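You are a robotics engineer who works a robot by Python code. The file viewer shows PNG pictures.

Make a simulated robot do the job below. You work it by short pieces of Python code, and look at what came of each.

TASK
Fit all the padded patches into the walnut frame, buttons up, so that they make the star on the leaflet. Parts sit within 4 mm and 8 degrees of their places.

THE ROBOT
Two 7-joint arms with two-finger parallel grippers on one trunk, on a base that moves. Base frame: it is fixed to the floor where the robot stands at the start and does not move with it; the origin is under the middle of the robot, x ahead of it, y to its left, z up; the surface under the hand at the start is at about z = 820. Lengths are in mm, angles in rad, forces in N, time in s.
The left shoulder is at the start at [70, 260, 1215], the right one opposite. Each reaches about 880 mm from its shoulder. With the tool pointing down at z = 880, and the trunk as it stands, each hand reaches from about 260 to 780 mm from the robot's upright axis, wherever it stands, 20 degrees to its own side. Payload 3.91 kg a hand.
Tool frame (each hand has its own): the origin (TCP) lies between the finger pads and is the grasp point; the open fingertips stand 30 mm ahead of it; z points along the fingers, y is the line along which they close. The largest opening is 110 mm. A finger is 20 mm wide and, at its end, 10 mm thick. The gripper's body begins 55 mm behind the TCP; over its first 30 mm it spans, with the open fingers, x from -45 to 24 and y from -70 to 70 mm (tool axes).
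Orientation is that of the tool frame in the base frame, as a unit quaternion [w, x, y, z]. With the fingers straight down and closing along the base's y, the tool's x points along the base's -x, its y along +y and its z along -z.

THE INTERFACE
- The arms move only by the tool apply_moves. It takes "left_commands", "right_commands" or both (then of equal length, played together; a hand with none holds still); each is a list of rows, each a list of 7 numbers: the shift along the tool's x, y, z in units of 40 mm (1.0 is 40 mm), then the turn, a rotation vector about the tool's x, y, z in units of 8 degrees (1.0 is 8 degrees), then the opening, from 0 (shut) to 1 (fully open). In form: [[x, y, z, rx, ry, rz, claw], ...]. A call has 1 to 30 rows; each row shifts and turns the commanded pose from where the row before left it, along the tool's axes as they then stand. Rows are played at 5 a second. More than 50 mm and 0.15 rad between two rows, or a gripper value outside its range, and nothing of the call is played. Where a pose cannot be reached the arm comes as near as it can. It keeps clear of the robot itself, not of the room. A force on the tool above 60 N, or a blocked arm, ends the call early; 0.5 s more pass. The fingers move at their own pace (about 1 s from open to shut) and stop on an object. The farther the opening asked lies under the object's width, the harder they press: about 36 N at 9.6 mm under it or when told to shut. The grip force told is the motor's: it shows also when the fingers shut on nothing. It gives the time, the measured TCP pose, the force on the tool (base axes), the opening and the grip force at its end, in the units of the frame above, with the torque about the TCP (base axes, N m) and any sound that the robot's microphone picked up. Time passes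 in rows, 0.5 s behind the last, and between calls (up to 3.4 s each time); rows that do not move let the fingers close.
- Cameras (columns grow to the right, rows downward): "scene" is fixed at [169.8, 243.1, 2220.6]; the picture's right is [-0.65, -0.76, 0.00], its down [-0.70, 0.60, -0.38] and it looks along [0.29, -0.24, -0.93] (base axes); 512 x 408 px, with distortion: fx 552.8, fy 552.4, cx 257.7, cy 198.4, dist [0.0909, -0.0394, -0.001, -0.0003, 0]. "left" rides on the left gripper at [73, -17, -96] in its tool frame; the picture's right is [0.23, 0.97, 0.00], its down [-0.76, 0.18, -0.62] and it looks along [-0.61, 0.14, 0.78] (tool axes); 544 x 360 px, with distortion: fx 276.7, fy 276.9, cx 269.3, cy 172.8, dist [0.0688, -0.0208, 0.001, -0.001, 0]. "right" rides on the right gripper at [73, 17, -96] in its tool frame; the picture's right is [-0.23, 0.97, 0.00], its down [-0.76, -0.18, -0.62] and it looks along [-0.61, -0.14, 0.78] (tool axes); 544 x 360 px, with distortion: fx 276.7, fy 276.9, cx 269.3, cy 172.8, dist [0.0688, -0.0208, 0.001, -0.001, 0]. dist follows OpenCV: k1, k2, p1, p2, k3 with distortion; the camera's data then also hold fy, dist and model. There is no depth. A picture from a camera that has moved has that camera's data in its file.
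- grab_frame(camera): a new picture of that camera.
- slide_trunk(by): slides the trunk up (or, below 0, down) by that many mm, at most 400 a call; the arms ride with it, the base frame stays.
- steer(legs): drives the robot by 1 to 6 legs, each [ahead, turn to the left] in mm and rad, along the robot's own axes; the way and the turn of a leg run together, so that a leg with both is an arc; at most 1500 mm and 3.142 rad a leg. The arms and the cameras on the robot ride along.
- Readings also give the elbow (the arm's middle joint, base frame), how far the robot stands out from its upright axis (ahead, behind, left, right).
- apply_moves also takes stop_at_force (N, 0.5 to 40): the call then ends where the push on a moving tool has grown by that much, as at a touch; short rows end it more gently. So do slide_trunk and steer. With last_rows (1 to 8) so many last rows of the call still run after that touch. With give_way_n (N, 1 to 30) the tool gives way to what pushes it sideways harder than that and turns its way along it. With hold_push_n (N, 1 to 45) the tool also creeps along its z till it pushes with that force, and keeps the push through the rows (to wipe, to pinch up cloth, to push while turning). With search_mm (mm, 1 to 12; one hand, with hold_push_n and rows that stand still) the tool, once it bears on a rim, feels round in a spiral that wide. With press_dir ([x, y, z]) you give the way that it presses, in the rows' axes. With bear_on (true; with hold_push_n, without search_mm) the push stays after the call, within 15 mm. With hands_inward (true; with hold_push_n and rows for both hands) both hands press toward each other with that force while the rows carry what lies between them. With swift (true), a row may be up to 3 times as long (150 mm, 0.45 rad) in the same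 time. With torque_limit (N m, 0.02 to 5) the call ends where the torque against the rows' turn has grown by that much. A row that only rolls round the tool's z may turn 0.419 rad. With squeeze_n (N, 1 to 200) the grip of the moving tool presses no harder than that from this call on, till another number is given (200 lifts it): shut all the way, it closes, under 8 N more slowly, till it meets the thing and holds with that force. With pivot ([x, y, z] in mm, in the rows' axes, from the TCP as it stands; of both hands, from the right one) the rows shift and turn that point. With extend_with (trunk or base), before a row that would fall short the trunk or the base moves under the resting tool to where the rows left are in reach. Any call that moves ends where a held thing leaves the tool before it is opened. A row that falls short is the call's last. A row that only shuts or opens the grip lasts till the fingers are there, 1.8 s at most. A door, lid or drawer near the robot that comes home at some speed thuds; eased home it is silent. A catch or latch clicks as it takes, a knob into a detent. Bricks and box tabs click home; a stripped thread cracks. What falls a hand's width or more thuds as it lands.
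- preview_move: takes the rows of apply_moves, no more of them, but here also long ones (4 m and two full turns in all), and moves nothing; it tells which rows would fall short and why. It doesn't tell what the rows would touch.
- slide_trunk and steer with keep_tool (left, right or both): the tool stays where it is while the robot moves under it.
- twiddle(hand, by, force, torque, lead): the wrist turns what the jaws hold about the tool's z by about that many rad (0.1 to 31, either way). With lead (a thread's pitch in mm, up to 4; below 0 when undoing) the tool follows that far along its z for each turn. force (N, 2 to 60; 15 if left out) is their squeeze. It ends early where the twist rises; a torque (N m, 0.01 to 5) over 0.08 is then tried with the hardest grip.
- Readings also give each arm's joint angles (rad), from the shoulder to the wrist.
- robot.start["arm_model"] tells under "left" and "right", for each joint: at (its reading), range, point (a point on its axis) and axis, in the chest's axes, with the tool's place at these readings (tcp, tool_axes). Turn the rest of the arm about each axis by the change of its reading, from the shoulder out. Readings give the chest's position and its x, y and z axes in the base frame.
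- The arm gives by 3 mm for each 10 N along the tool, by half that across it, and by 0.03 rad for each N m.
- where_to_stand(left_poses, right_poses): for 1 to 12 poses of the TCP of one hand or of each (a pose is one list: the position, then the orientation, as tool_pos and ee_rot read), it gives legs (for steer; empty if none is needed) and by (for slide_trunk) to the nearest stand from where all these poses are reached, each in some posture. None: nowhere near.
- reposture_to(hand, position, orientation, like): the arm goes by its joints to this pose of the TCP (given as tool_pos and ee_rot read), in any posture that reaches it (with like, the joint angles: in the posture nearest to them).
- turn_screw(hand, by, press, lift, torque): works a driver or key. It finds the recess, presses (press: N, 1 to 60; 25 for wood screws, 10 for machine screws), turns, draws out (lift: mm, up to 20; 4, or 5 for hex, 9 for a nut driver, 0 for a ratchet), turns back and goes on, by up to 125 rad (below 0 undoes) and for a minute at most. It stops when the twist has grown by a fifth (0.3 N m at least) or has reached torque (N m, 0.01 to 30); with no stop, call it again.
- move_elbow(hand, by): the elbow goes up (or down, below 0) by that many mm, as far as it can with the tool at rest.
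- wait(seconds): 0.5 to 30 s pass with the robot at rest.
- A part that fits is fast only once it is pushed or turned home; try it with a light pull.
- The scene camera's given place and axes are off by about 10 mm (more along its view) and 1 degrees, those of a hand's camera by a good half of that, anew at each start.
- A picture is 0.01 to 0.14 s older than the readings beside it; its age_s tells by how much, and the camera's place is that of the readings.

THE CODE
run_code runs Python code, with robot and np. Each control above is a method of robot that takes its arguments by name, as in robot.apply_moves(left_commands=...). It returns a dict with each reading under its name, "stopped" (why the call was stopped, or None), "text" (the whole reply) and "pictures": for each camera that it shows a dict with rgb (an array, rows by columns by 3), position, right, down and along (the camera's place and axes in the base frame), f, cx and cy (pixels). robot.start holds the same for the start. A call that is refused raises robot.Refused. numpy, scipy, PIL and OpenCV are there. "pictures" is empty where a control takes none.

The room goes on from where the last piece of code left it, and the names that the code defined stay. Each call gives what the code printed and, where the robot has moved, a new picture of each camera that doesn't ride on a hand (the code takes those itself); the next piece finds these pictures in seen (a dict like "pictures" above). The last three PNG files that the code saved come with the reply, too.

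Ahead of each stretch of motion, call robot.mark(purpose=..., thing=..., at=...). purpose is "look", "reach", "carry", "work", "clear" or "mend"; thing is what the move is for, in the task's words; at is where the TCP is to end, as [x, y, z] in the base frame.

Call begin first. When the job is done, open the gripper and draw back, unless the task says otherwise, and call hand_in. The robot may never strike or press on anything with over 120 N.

Request:
begin()

```text
The code runs in /workdir/runs/start0.
time_s: 0.0
left_tool_pos: [554.1, 141.7, 1136.7]
left_ee_rot: [0.0, 0.0, 1.0, 0.0]
left_contact_force: [0.8, -0.6, 0.1]
left_torque: [0.02, -0.02, -0.04]
left_opening: 110.0
left_gripper_force: 0.1
left_joint angles: [2.115, 0.25, -1.876, 1.491, -1.459, 0.536, 2.759]
left_elbow: [394.1, 325.0, 1400.6]
right_tool_pos: [474.5, -422.5, 1170.3]
right_ee_rot: [0.0, -0.001, 1.0, 0.0]
right_contact_force: [-0.2, -0.3, -0.8]
right_torque: [-0.01, 0.01, 0.01]
right_opening: 110.0
right_gripper_force: 0.1
right_joint angles: [-0.447, 2.499, 0.398, 1.824, -1.072, 0.71, 2.417]
right_elbow: [232.1, -476.8, 1483.0]
trunk travel left (down, up): [-725.0, 215.0]
robot x, y, heading: [4.0, 2.3, -0.004]
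stands out: [606.0, 284.0, 399.0, 559.0]
chest position: [0.8, -0.7, 1214.8]
chest axes: [[1.0, 0.0, -0.0002], [0.0, 1.0, 0.0001], [0.0002, -0.0001, 1.0]]
at 0 s; pictures: scene
```

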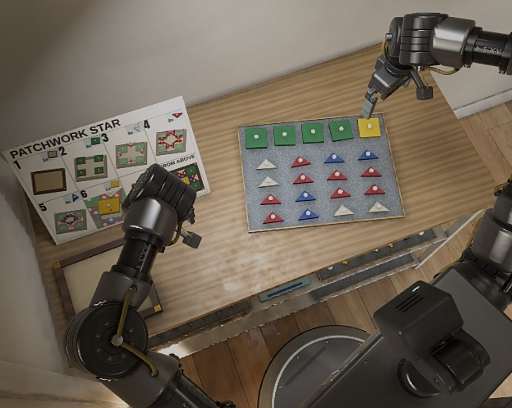

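```python
from PIL import Image
import cv2, json
print(robot.start.keys())
P={}
for c in ['scene','left','right']:
    r=robot.grab_frame(camera=c)
    p=r['pictures'][c]; P[c]=p
    print(c,{k:v for k,v in p.items() if k!='rgb'})
    im=Image.fromarray(p['rgb']); im.resize((im.width*3,im.height*3),Image.LANCZOS).save(f'{c}0.png')
print(robot.start['arm_model'])
```

```text
dict_keys(['stopped', 'text', 'time_s', 'left_tool_pos', 'left_ee_rot', 'left_contact_force', 'left_torque', 'left_opening', 'left_gripper_force', 'left_joint angles', 'left_elbow', 'right_tool_pos', 'right_ee_rot', 'right_contact_force', 'right_torque', 'right_opening', 'right_gripper_force', 'right_joint angles', 'right_elbow', 'trunk travel left (down, up)', 'robot x, y, heading', 'stands out', 'chest position', 'chest axes', 'pictures', 'arm_model'])
scene {'position': array([ 169.8,  243.1, 2220.6]), 'right': array([-0.6494, -0.7604,  0.    ]), 'down': array([-0.7045,  0.6017, -0.3762]), 'along': array([ 0.2861, -0.2443, -0.9265]), 'f': 552.8, 'cx': 257.7, 'cy': 198.4, 'fy': 552.4, 'dist': array([ 0.0909, -0.0394, -0.001 , -0.0003,  0.    ]), 'model': 'radial', 'age_s': 0.073}
left {'position': array([ 482.2,  123.2, 1232.8]), 'right': array([-2.263e-01,  9.741e-01,  2.000e-04]), 'down': array([0.7616, 0.1767, 0.6235]), 'along': array([ 0.6072,  0.1412, -0.7819]), 'f': 276.7, 'cx': 269.3, 'cy': 172.8, 'fy': 276.9, 'dist': array([ 0.0688, -0.0208,  0.001 , -0.001 ,  0.    ]), 'model': 'radial', 'age_s': 0.096}
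right {'position': array([ 400.8, -405.6, 1266.4]), 'right': array([0.2267, 0.974 , 0.0017]), 'down': array([ 0.7613, -0.1783,  0.6234]), 'along': array([ 0.6075, -0.14  , -0.7818]), 'f': 276.7, 'cx': 269.3, 'cy': 172.8, 'fy': 276.9, 'dist': array([ 0.0688, -0.0208,  0.001 , -0.001 ,  0.    ]), 'model': 'radial', 'age_s': 0.093}
{'left': {'at': [2.11534, 0.25028, -1.87675, 1.49121, -1.45997, 0.53634, 2.75971], 'range': [[-1.15192, 2.96706], [-0.40143, 2.56563], [-2.56563, 2.56563], [0.03491, 2.51327], [-1.46608, 1.46608], [-2.00713, 2.00713], [-3.00197, 3.00197]], 'point': [[69.8, 187.9, 0.1], [69.8, 260.3, 0.1], [163.9, 288.4, 57.0], [394.4, 325.4, 185.8], [517.3, 126.2, 179.7], [554.1, 140.9, 113.0], [554.1, 140.9, 58.0]], 'axis': [[0.0, -1.0, 0.0001], [-0.5182, 0.0001, 0.8553], [-0.8286, -0.2477, -0.502], [0.4303, 0.2918, -0.8542], [-0.7975, -0.3205, -0.5112], [-0.3727, 0.928, -0.0003], [-0.0003, 0.0002, 1.0]], 'slides': [False, False, False, False, False, False, False], 'tcp': [554.1, 140.9, -77.0], 'tool_axes': [[-1.0, 0.0001, -0.0003], [0.0001, 1.0, -0.0002], [0.0003, -0.0002, -1.0]]}, 'right': {'at': [-0.44593, 2.49914, 0.39794, 1.82404, -1.07111, 0.71035, 2.4178], 'range': [[-1.15192, 2.96706], [-0.40143, 2.56563], [-2.56563, 2.56563], [0.03491, 2.51327], [-1.46608, 1.46608], [-2.00713, 2.00713], [-3.00197, 3.00197]], 'point': [[69.8, -187.6, 0.1], [69.8, -260.0, 0.1], [109.0, -328.0, 82.1], [229.3, -477.1, 267.7], [436.2, -388.1, 203.6], [474.1, -421.6, 144.9], [474.1, -421.6, 89.9]], 'axis': [[0.0, -1.0, 0.0001], [-0.9023, 0.0001, 0.4312], [0.3452, -0.5991, 0.7224], [-0.1115, 0.7381, 0.6654], [0.5677, -0.5022, 0.6523], [0.6625, 0.749, 0.0001], [0.0003, -0.0001, -1.0]], 'slides': [False, False, False, False, False, False, False], 'tcp': [474.1, -421.6, -45.1], 'tool_axes':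 [[-1.0, 0.0003, -0.0003], [0.0003, 1.0, -0.0001], [0.0003, -0.0001, -1.0]]}}
at 0 s; pictures: scene0.png, left0.png, right0.png
```

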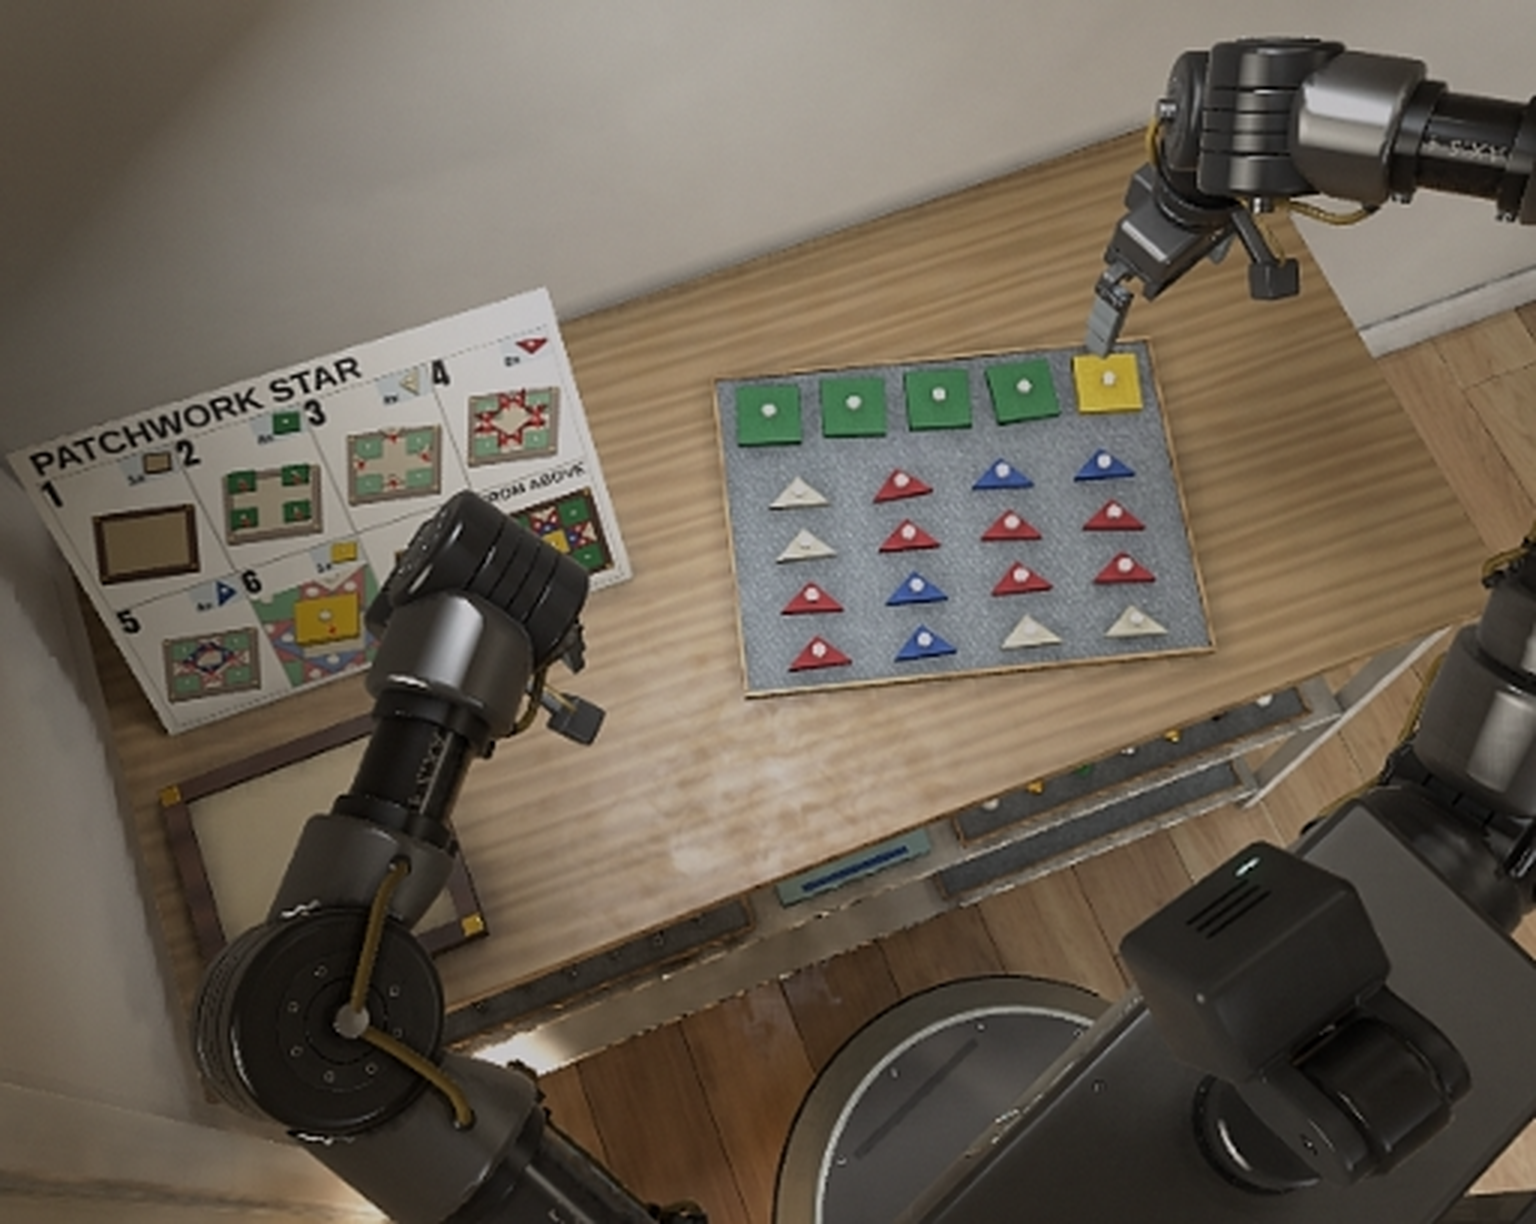

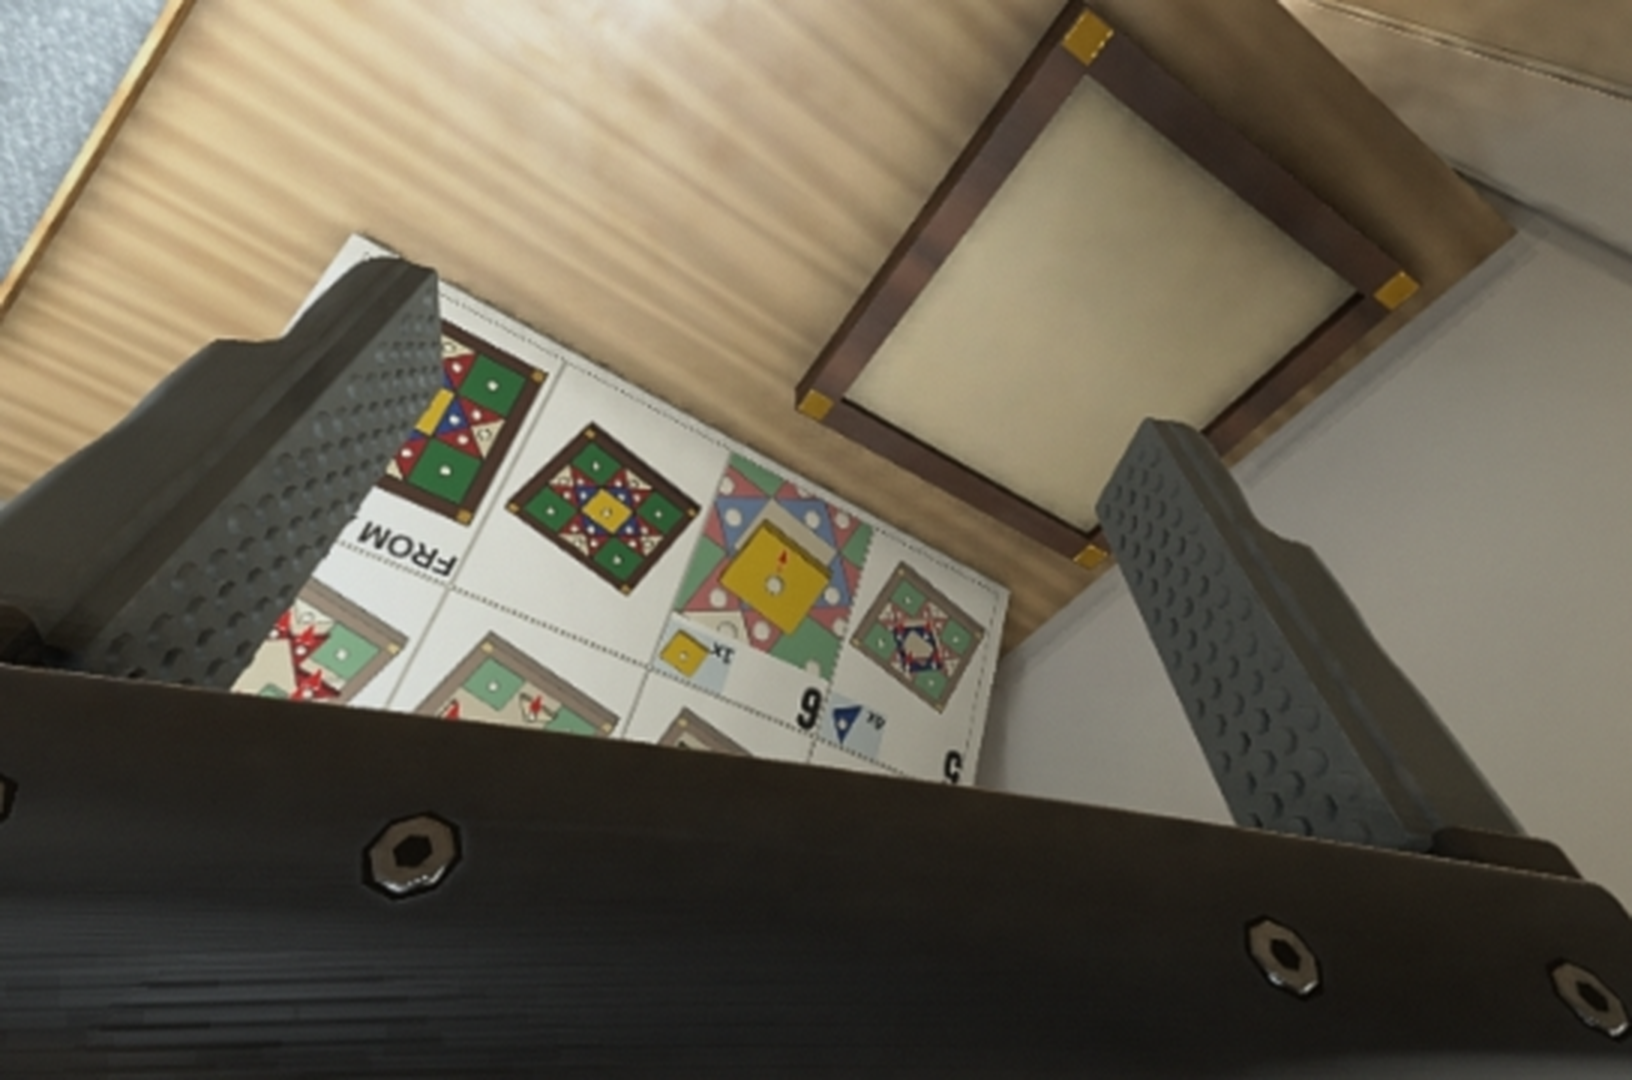

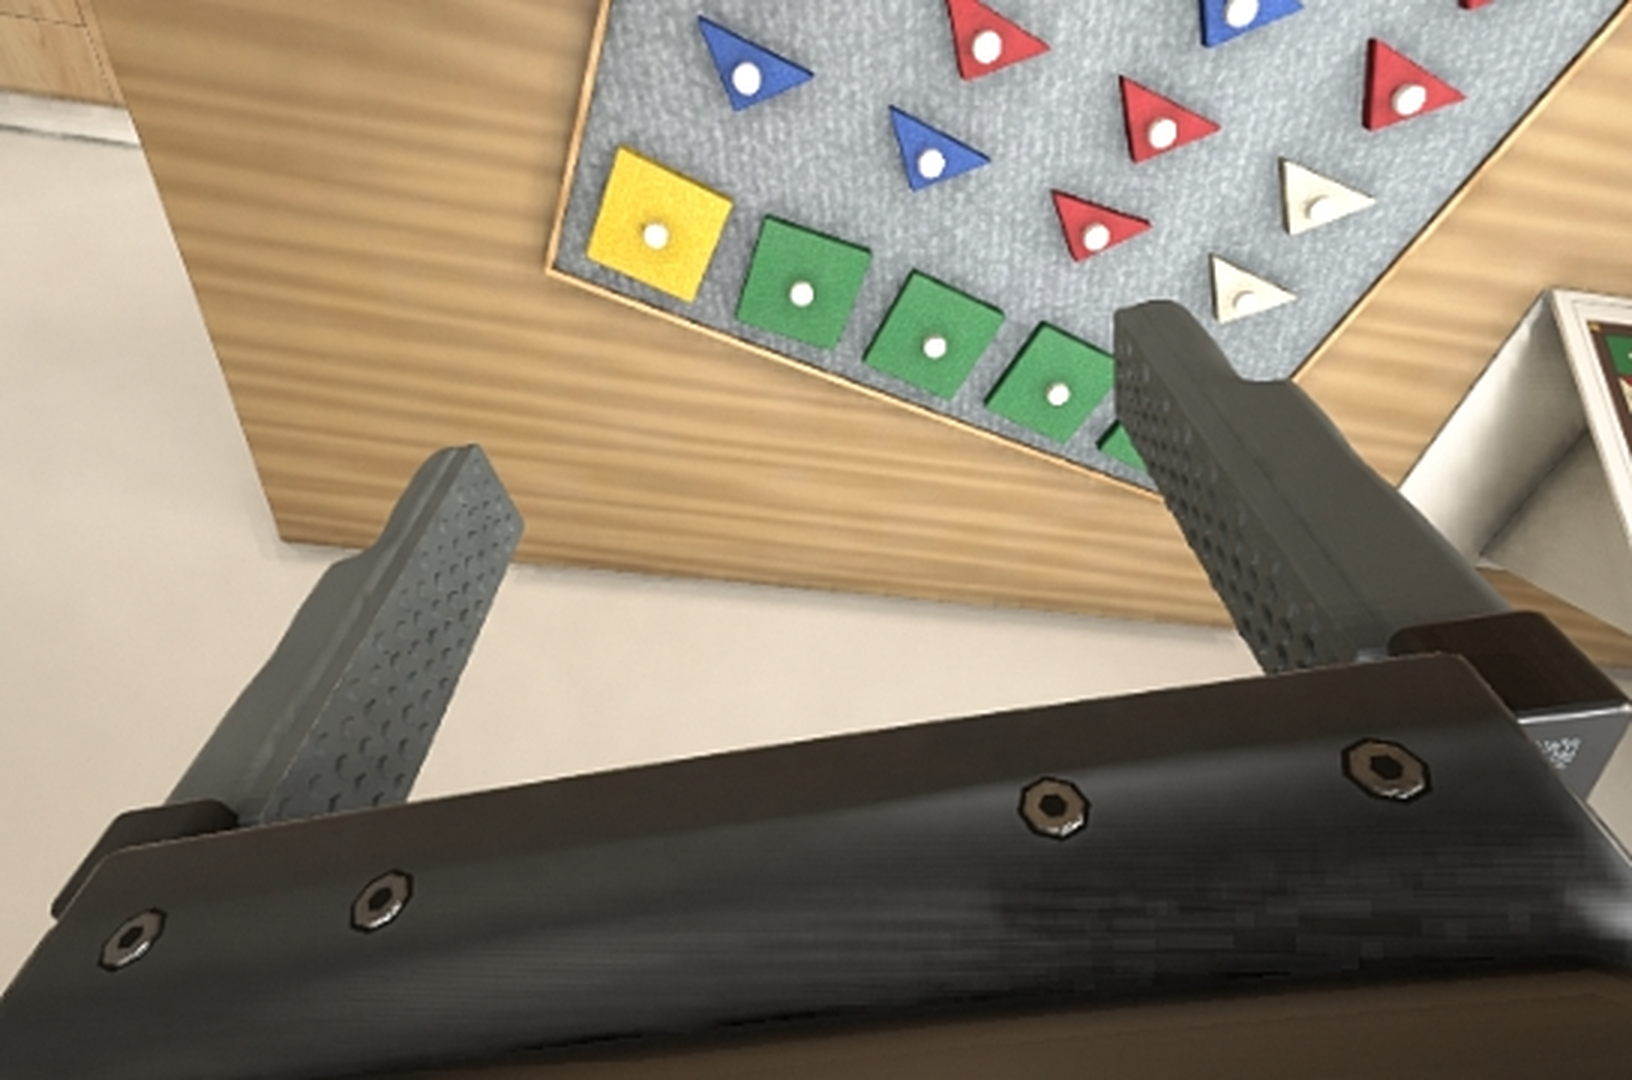

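```python
from scipy.spatial.transform import Rotation as Rot
def Kd(p): return np.array([[p['f'],0,p['cx']],[0,p['fy'],p['cy']],[0,0,1.]]), np.array(p['dist'],float)
def Rc(p):
    M=np.array([p['right'],p['down'],p['along']]).T
    u,s,vt=np.linalg.svd(M); return u@vt
def rays(p,uv):
    K,d=Kd(p); uv=np.array(uv,float).reshape(-1,1,2)
    n=cv2.undistortPoints(uv,K,d).reshape(-1,2)
    return np.c_[n,np.ones(len(n))]@Rc(p).T
def onz(p,uv,z):
    r=rays(p,uv); o=np.array(p['position']); t=(z-o[2])/r[:,2]
    return o+r*t[:,None]
def proj(p,X):
    K,d=Kd(p); X=np.array(X,float).reshape(-1,3)
    Xc=(X-p['position'])@Rc(p)
    return cv2.projectPoints(Xc,np.zeros(3),np.zeros(3),K,d)[0].reshape(-1,2)
def crop(p,box,s,name):
    im=Image.fromarray(p['rgb']).crop(box); im.resize((im.width*s,im.height*s),Image.BICUBIC).save(name)
def ortho(p,c,half,z,res=0.5,ang=0):
    # top view: up in picture = direction ang (base x if 0), left = +y
    n=int(2*half/res); g=(np.arange(n)-(n-1)/2)*res
    U,V=np.meshgrid(g,g)
    e1=np.array([np.cos(ang),np.sin(ang)]); e2=np.array([-np.sin(ang),np.cos(ang)])
    X=np.stack([c[0]-V*e1[0]-U*e2[0],c[1]-V*e1[1]-U*e2[1],np.full_like(U,z)],-1).reshape(-1,3)
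    uv=proj(p,X).reshape(n,n,2).astype(np.float32)
    return cv2.remap(p['rgb'],uv[...,0],uv[...,1],cv2.INTER_CUBIC)
crop(P['scene'],(0,90,220,250),7,'a.png')
crop(P['left'],(70,70,345,270),6,'b.png')
Image.fromarray(ortho(P['scene'],(550,0),650,820,res=1)).save('c.png')
```

```text
at 0 s; pictures: a.png, b.png, c.png
```

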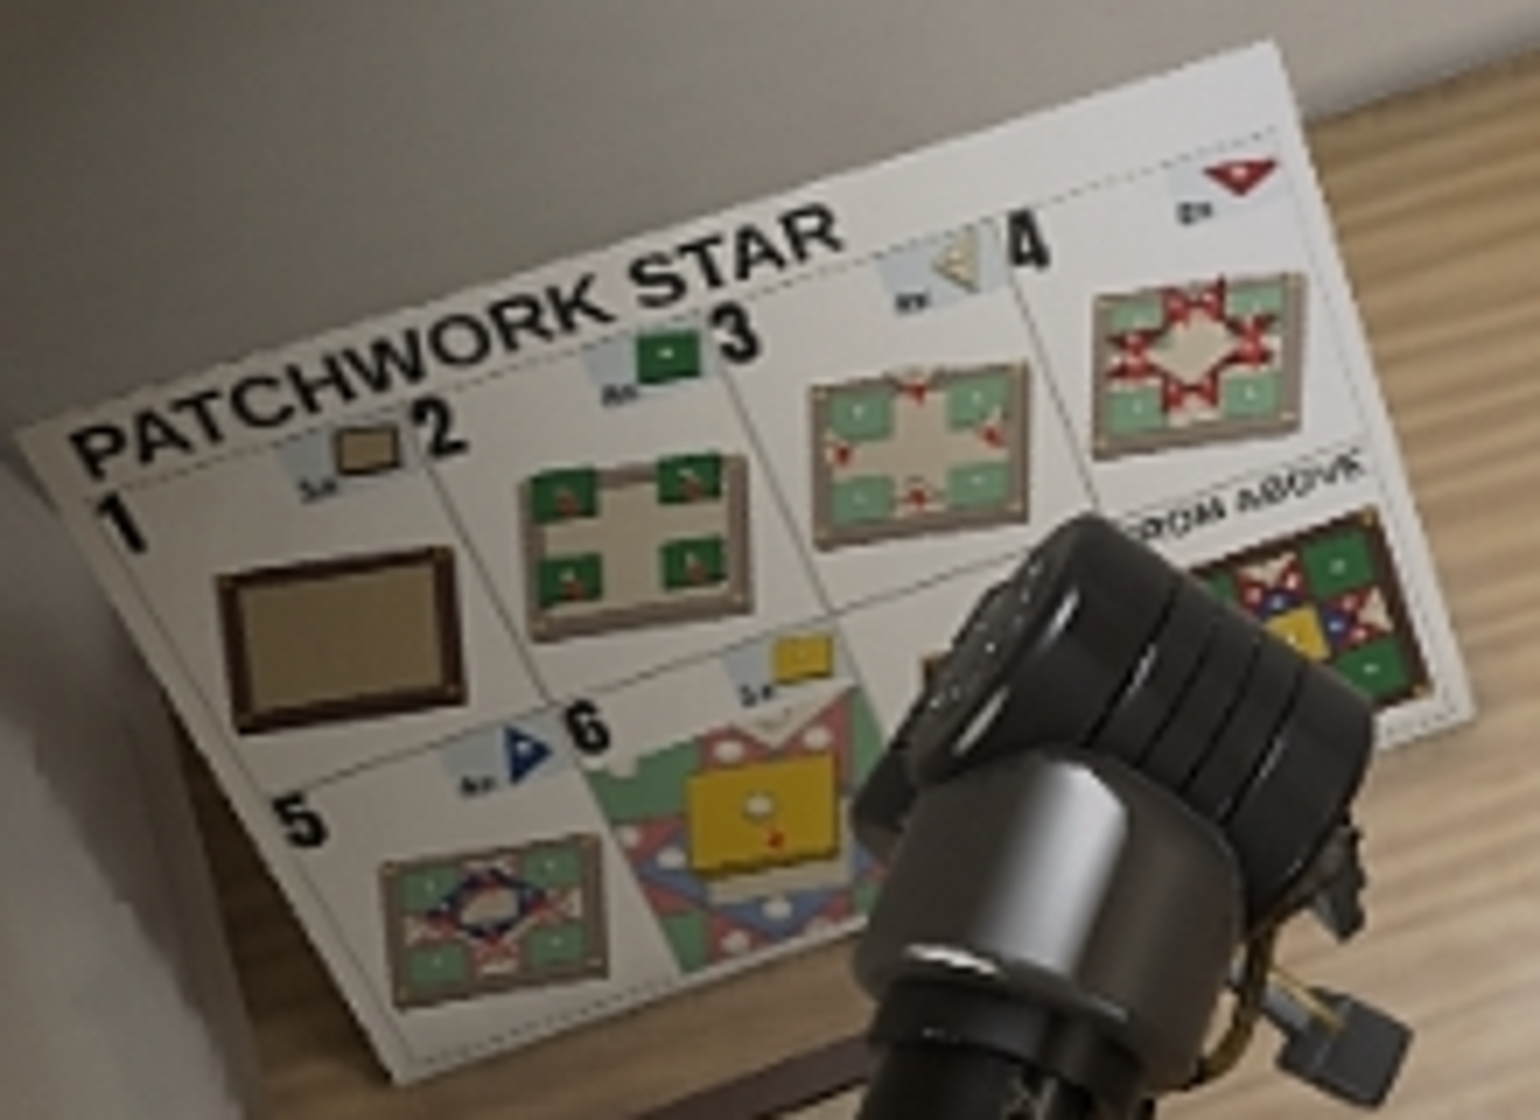

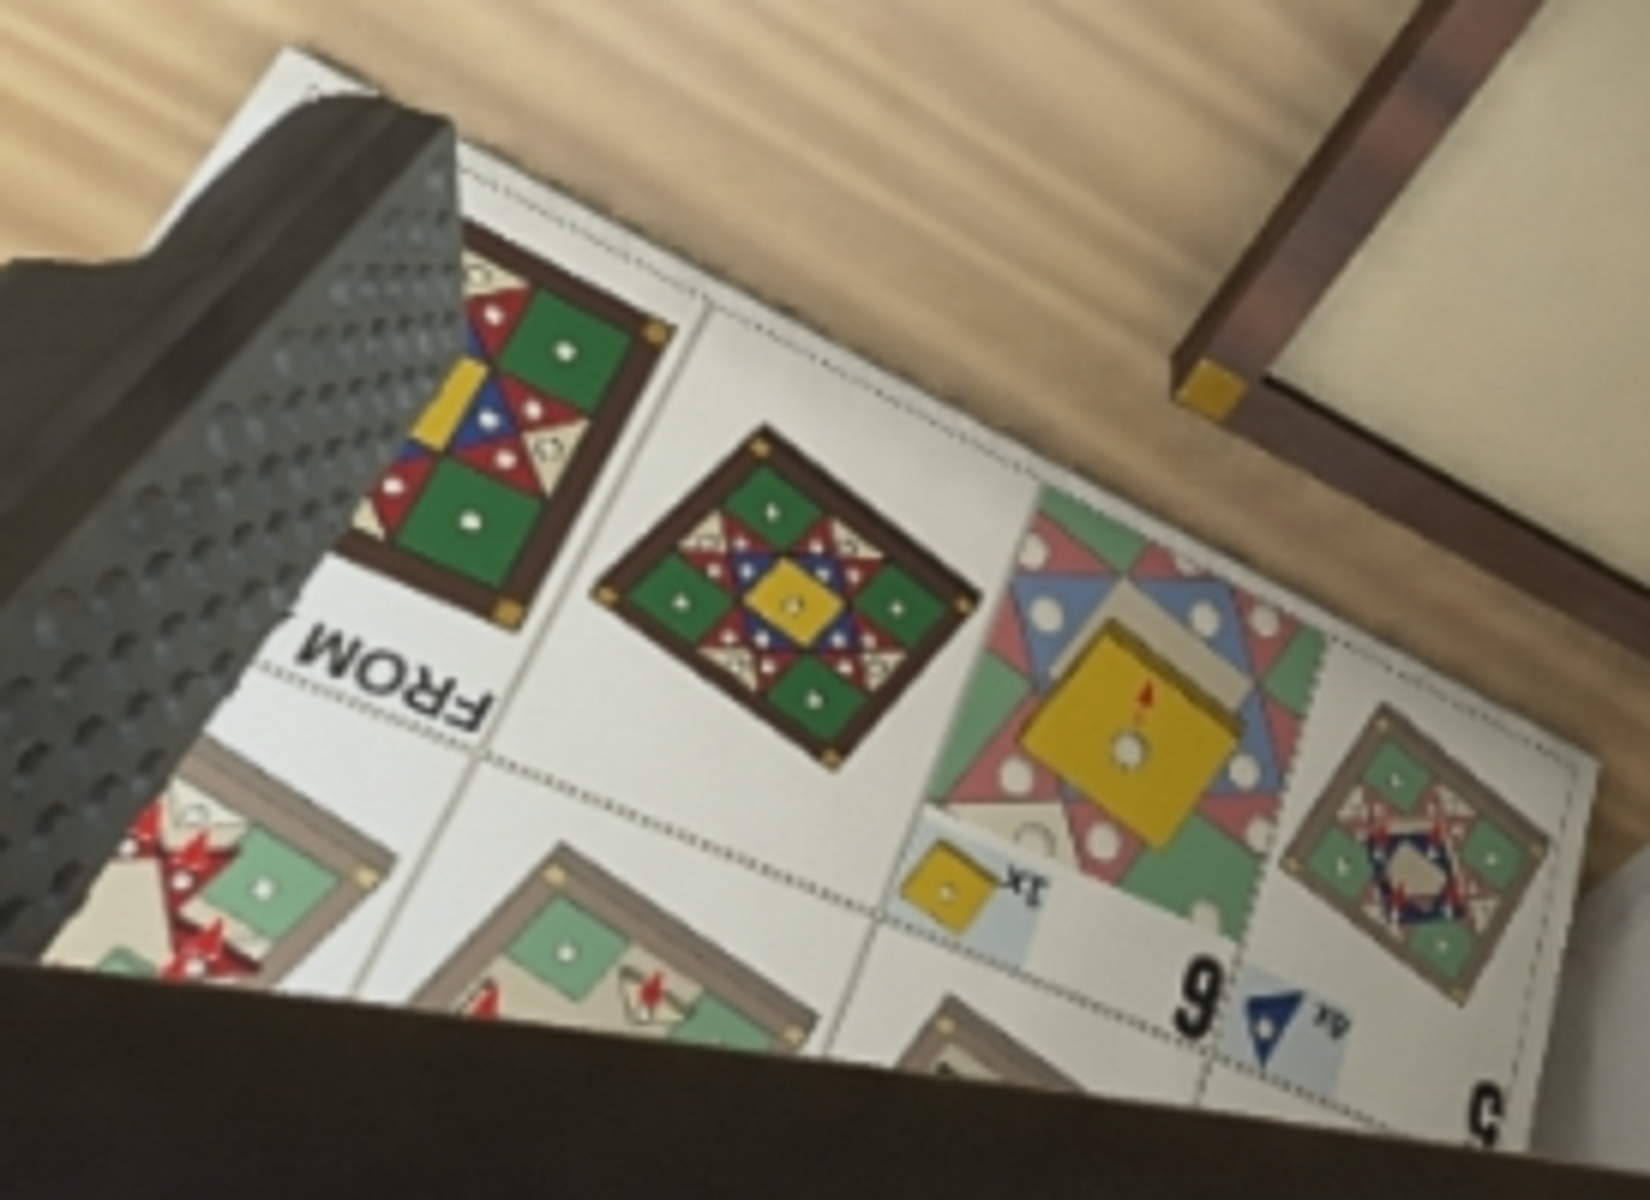

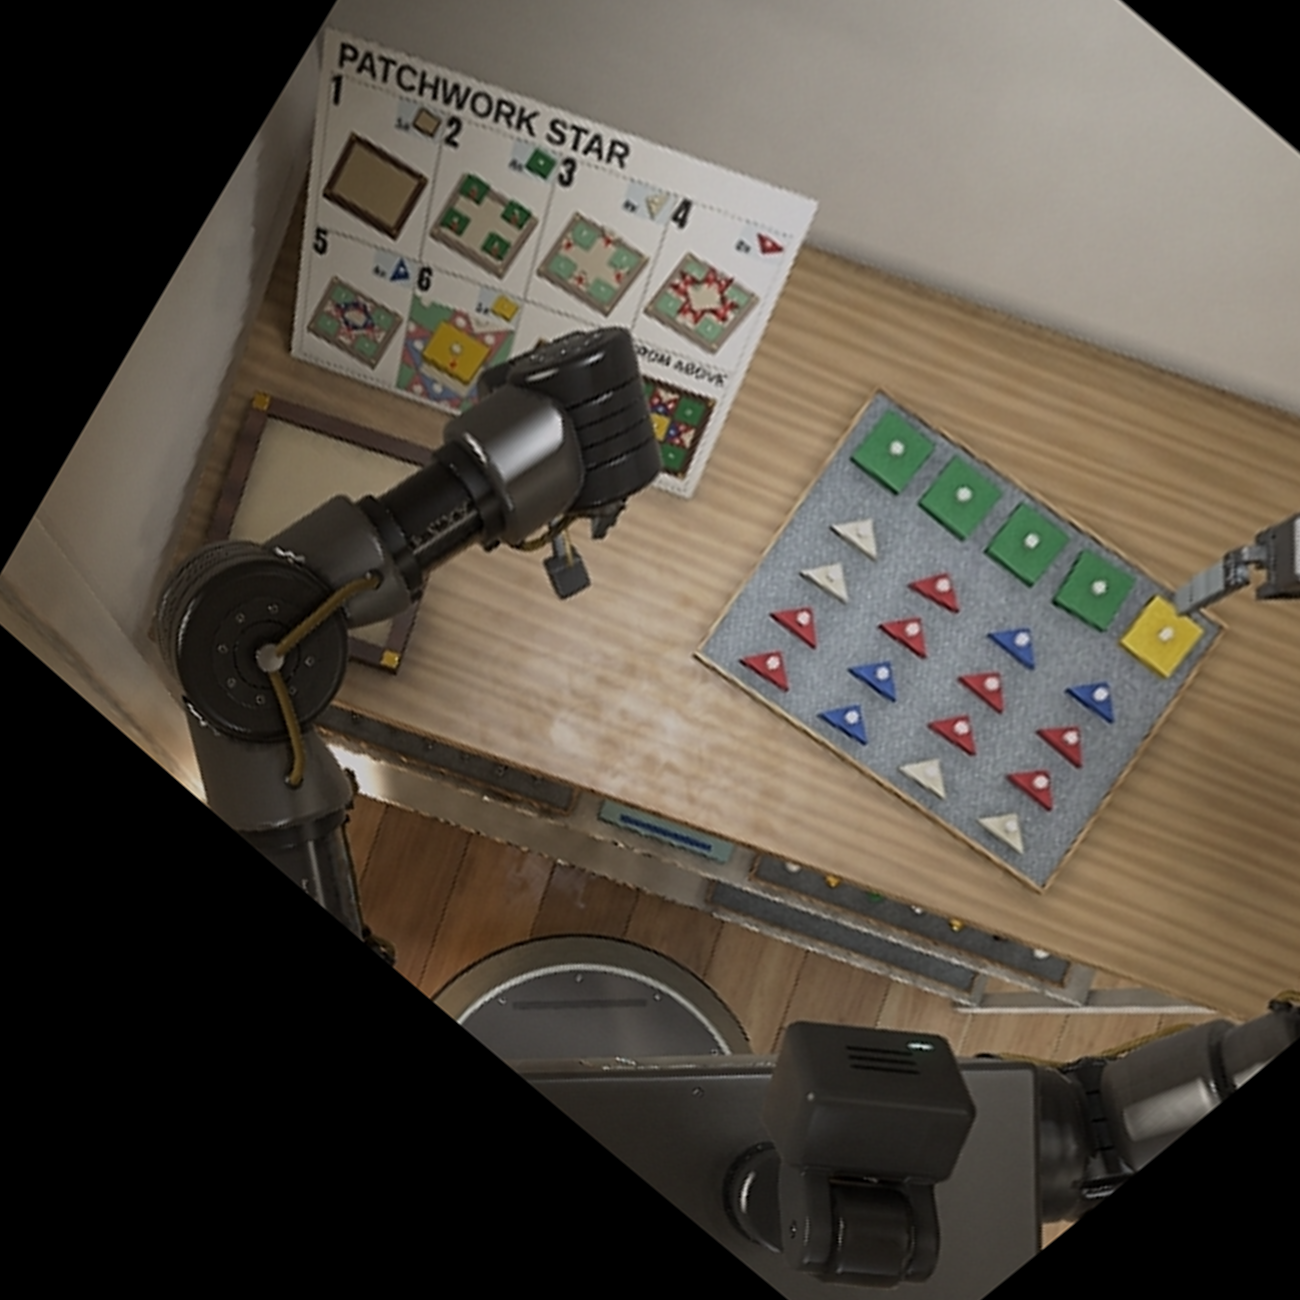

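```python
import time
np.set_printoptions(precision=1,suppress=True,linewidth=160)
L=P['left'];S=P['scene'];Rr=P['right']
def tri(ps,uvs):
    A=np.zeros((3,3));b=np.zeros(3)
    for p,uv in zip(ps,uvs):
        r=rays(p,[uv])[0]; r/=np.linalg.norm(r); M=np.eye(3)-np.outer(r,r); A+=M; b+=M@p['position']
    X=np.linalg.solve(A,b); return X,[proj(p,X)[0]-uv for p,uv in zip(ps,uvs)]
f3=lambda u,v:((u+.5)/3-.5,(v+.5)/3-.5)
print(tri([L,S],[f3(1088,37),f3(473,925)]))
print(tri([L,S],[f3(1396,289),f3(171,796)]) )
print(tri([L,S],[f3(1090,555),f3(171,796)]) )
for a,b in [((655,235),(1108,378)),((801,293),(1023,385)),((934,347),(938,393)),((1057,393),(853,402)),((746,78),(1103,461)),((1409,99),(908,532))]:
    print(tri([Rr,S],[f3(*a),f3(*b)]))
for z in (830,840):
    print(onz(L,[f3(1088,37),f3(1396,289),f3(1090,555),f3(815,404)],z))
print('table edge',onz(L,[f3(1515,235),f3(1010,650),f3(1280,2)],820))
print('skirt',onz(L,[f3(1450,165),f3(1630,280),f3(1300,5),f3(1630,95)],0))
Image.fromarray(ortho(L,(670,340),200,835,res=0.3,ang=np.radians(-18.5))).save('a.png')
Image.fromarray(ortho(Rr,(600,-370),220,830,res=0.3,ang=np.radians(-35))).save('b.png')
```

```text
(array([525.8, 254.3, 838.2]), [array([1.1, 9.1]), array([3.8, 1.5])])
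(array([ 620.4,  344.4, 1017.1]), [array([-12. ,  86.7]), array([31.8, 23.2])])
(array([800.7, 390.2, 808.6]), [array([-0.7,  0.7]), array([0.1, 0.8])])
(array([ 564.3, -534. ,  780.6]), [array([1.4, 7.5]), array([2.3, 3.6])])
(array([ 611.7, -459. ,  790.8]), [array([-0.1,  6.3]), array([1.5, 3.5])])
(array([ 658.1, -386.1,  800.4]), [array([-0.7,  4.9]), array([0.9, 2.9])])
(array([ 703.3, -315. ,  806.4]), [array([-0.9,  4. ]), array([0.7, 2.6])])
(array([ 492.2, -451.6,  819.3]), [array([ 4. , 10.1]), array([3.8, 3.1])])
(array([ 527.4, -216.9,  941.1]), [array([-1. ,  8.6]), array([1.8, 2.7])])
[[517.9 251.3 830. ]
 [586.5 446.8 830. ]
 [782.7 377.2 830. ]
 [714.1 180.7 830. ]]
[[517.  248.1 840. ]
 [583.9 438.8 840. ]
 [775.2 370.9 840. ]
 [708.3 179.2 840. ]]
table edge [[553.3 491.5 820. ]
 [887.4 366.7 820. ]
 [490.7 326.4 820. ]]
skirt [[ 630.  1066.4    0. ]
 [ 717.4 1435.     0. ]
 [ 505.3  755.8    0. ]
 [ 506.6 1229.9    0. ]]
at 0 s; pictures: a.png, b.png
```

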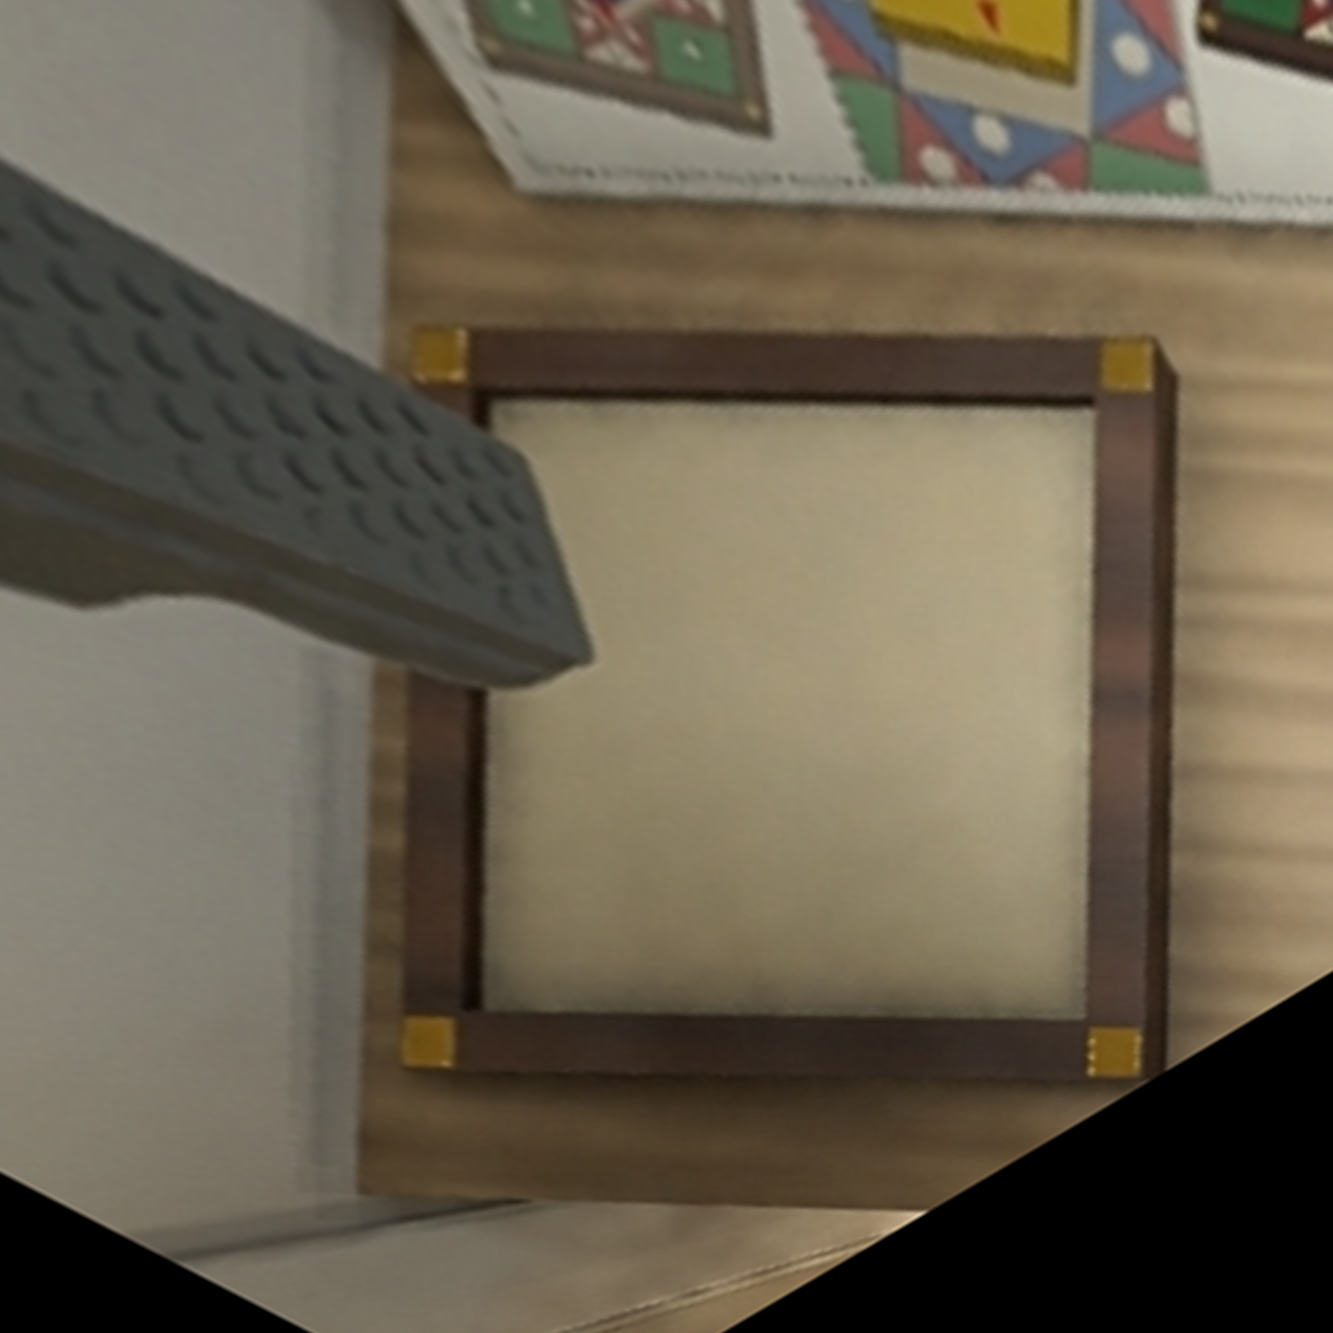

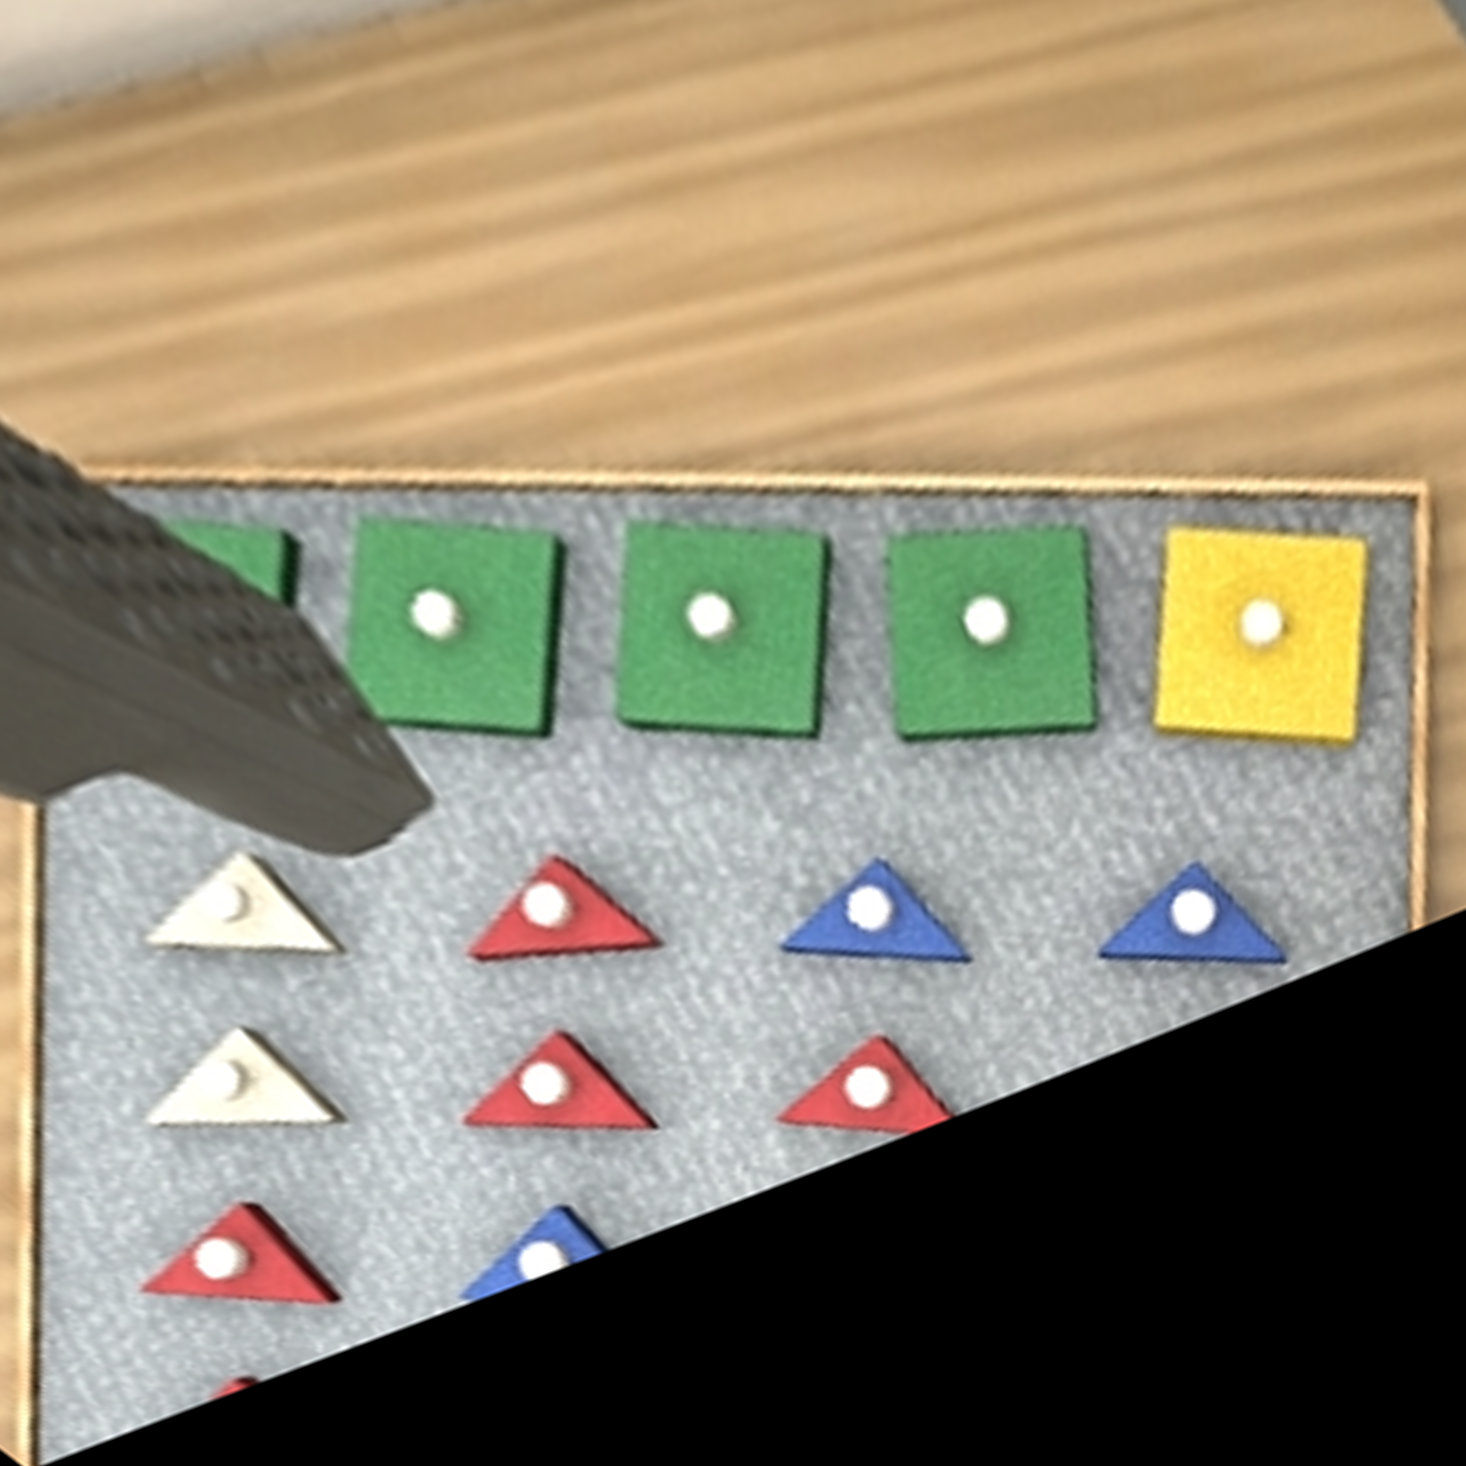

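```python
# buttons in the scene picture (3x coords)
names=['G0','G1','G2','G3','Y','C0','R0','B0','B1','C1','R1','R2','R3','R4','B2','R5','R6','R7','B3','C2','C3']
suv=[(768,409),(853,402),(938,393),(1023,385),(1108,378),(800,489),(901,480),(1002,470),(1103,461),(806,541),(908,532),(1011,522),(1114,512),(812,594),(917,585),(1020,575),(1125,565),(818,649),(923,639),(1029,628),(1135,618)]
Xs=onz(S,[f3(*a) for a in suv],845)
ruv={'Y':(655,235),'G3':(801,293),'G2':(934,347),'G1':(1057,393),'B1':(746,78),'B0':(930,163),'R0':(1096,237),'C0':(1246,298),'R3':(0,0),'R2':(987,46),'R1':(1162,132),'C1':(1320,208),'R4':(1409,99)}
ruv.pop('R3')
A=np.array([Xs[names.index(k)][:2] for k in ruv]); B=onz(Rr,[f3(*v) for v in ruv.values()],845)[:,:2]
M,_=cv2.estimateAffinePartial2D(A,B,ransacReprojThreshold=20); print(np.round(M,3).tolist(), np.abs(A@M[:,:2].T+M[:,2]-B).max())
pos0={n:Xs[i][:2]@M[:,:2].T+M[:,2] for i,n in enumerate(names)}
for n in names: print(n,Xs[names.index(n)],pos0[n])
AM=robot.start['arm_model']
def fk(side,q,pts=False):
    m=AM[side]; R=np.eye(3); t=np.zeros(3); PP=[];AX=[]
    for i in range(7):
        p=R@np.array(m['point'][i])+t; a=R@np.array(m['axis'][i]); a/=np.linalg.norm(a)
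        PP.append(p);AX.append(a)
        Ri=Rot.from_rotvec(a*(q[i]-m['at'][i])).as_matrix()
        R=Ri@R; t=Ri@(t-p)+p
    return R@np.array(m['tcp'])+t, R@np.array(m['tool_axes']).T, np.array(PP),np.array(AX)
for e in np.linspace(0.035,1.5,6):
    q=np.array(AM['left']['at']);q[3]=e
    _,_,PP,_=fk('left',q); print(e,np.linalg.norm(PP[5]-PP[1]))
crop(S,(0,130,200,408),5,'a.png')
crop(S,(330,0,512,140),7,'b.png')
```

```text
Traceback (most recent call last):
  File "code4", line 9, in <module>
    M,_=cv2.estimateAffinePartial2D(A,B,ransacReprojThreshold=20); print(np.round(M,3).tolist(), np.abs(A@M[:,:2].T+M[:,2]-B).max())
        ~~~~~~~~~~~~~~~~~~~~~~~~~~~^^^^^^^^^^^^^^^^^^^^^^^^^^^^^^
cv2.error: OpenCV(4.12.0) /io/opencv/modules/calib3d/src/ptsetreg.cpp:1108: error: (-215:Assertion failed) count >= 0 && to.checkVector(2) == count in function 'estimateAffinePartial2D'
at 0 s; pictures: none, as the robot has not moved
```

```python
A=np.ascontiguousarray(A,np.float32);B=np.ascontiguousarray(B,np.float32)
M,_=cv2.estimateAffinePartial2D(A,B,ransacReprojThreshold=20); print(np.round(M,3).tolist(), np.abs(A@M[:,:2].T+M[:,2]-B).max())
pos0={n:Xs[i][:2]@M[:,:2].T+M[:,2] for i,n in enumerate(names)}
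for n in names: print(n,Xs[names.index(n)],pos0[n])
AM=robot.start['arm_model']
def fk(side,q,pts=False):
    m=AM[side]; R=np.eye(3); t=np.zeros(3); PP=[];AX=[]
    for i in range(7):
        p=R@np.array(m['point'][i])+t; a=R@np.array(m['axis'][i]); a/=np.linalg.norm(a)
        PP.append(p);AX.append(a)
        Ri=Rot.from_rotvec(a*(q[i]-m['at'][i])).as_matrix()
        R=Ri@R; t=Ri@(t-p)+p
    return R@np.array(m['tcp'])+t, R@np.array(m['tool_axes']).T, np.array(PP),np.array(AX)
for e in np.linspace(0.035,1.5,6):
    q=np.array(AM['left']['at']);q[3]=e
    _,_,PP,_=fk('left',q); print(e,np.linalg.norm(PP[5]-PP[1]))
crop(S,(0,130,200,408),5,'a.png')
crop(S,(330,0,512,140),7,'b.png')
```

```text
[[0.992, 0.018, -14.046], [-0.018, 0.992, -6.354]] 1.5752189370170981
G0 [ 742.3 -238.3  845. ] [ 717.9 -256.3]
G1 [ 696.1 -303.7  845. ] [ 670.9 -320.4]
G2 [ 651.3 -370.7  845. ] [ 625.2 -386. ]
G3 [ 605.6 -436.9  845. ] [ 578.7 -450.9]
Y [ 559.1 -502.4  845. ] [ 531.3 -514.9]
C0 [ 660.  -206.8  845. ] [ 636.8 -223.6]
R0 [ 606.5 -283.5  845. ] [ 582.4 -298.6]
B0 [ 553.6 -360.9  845. ] [ 528.5 -374.5]
B1 [ 499.9 -437.6  845. ] [ 473.8 -449.6]
C1 [ 616.9 -176.8  845. ] [ 594.6 -193. ]
R1 [ 563.4 -253.1  845. ] [ 540.2 -267.7]
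R2 [ 510.  -330.9  845. ] [ 485.8 -343.9]
R3 [ 456.5 -408.7  845. ] [ 431.3 -420.1]
R4 [ 574.1 -146.8  845. ] [ 552.8 -162.5]
B2 [ 519.5 -224.2  845. ] [ 497.2 -238.2]
R5 [ 466.7 -300.9  845. ] [ 443.4 -313.4]
R6 [ 412.7 -379.   845. ] [ 388.4 -389.9]
R7 [ 531.  -116.4  845. ] [ 510.6 -131.5]
B3 [ 477.8 -193.3  845. ] [ 456.4 -206.8]
C2 [ 424.6 -271.7  845. ] [ 402.2 -283.6]
C3 [ 370.7 -349.4  845. ] [ 347.3 -359.8]
0.035 624.8040067370205
0.32800000000000007 626.0283820630982
0.6210000000000001 614.6926645337722
0.9140000000000001 591.0883721508853
1.207 555.8351203197485
1.5 509.897122933414
at 0 s; pictures: a.png, b.png
```

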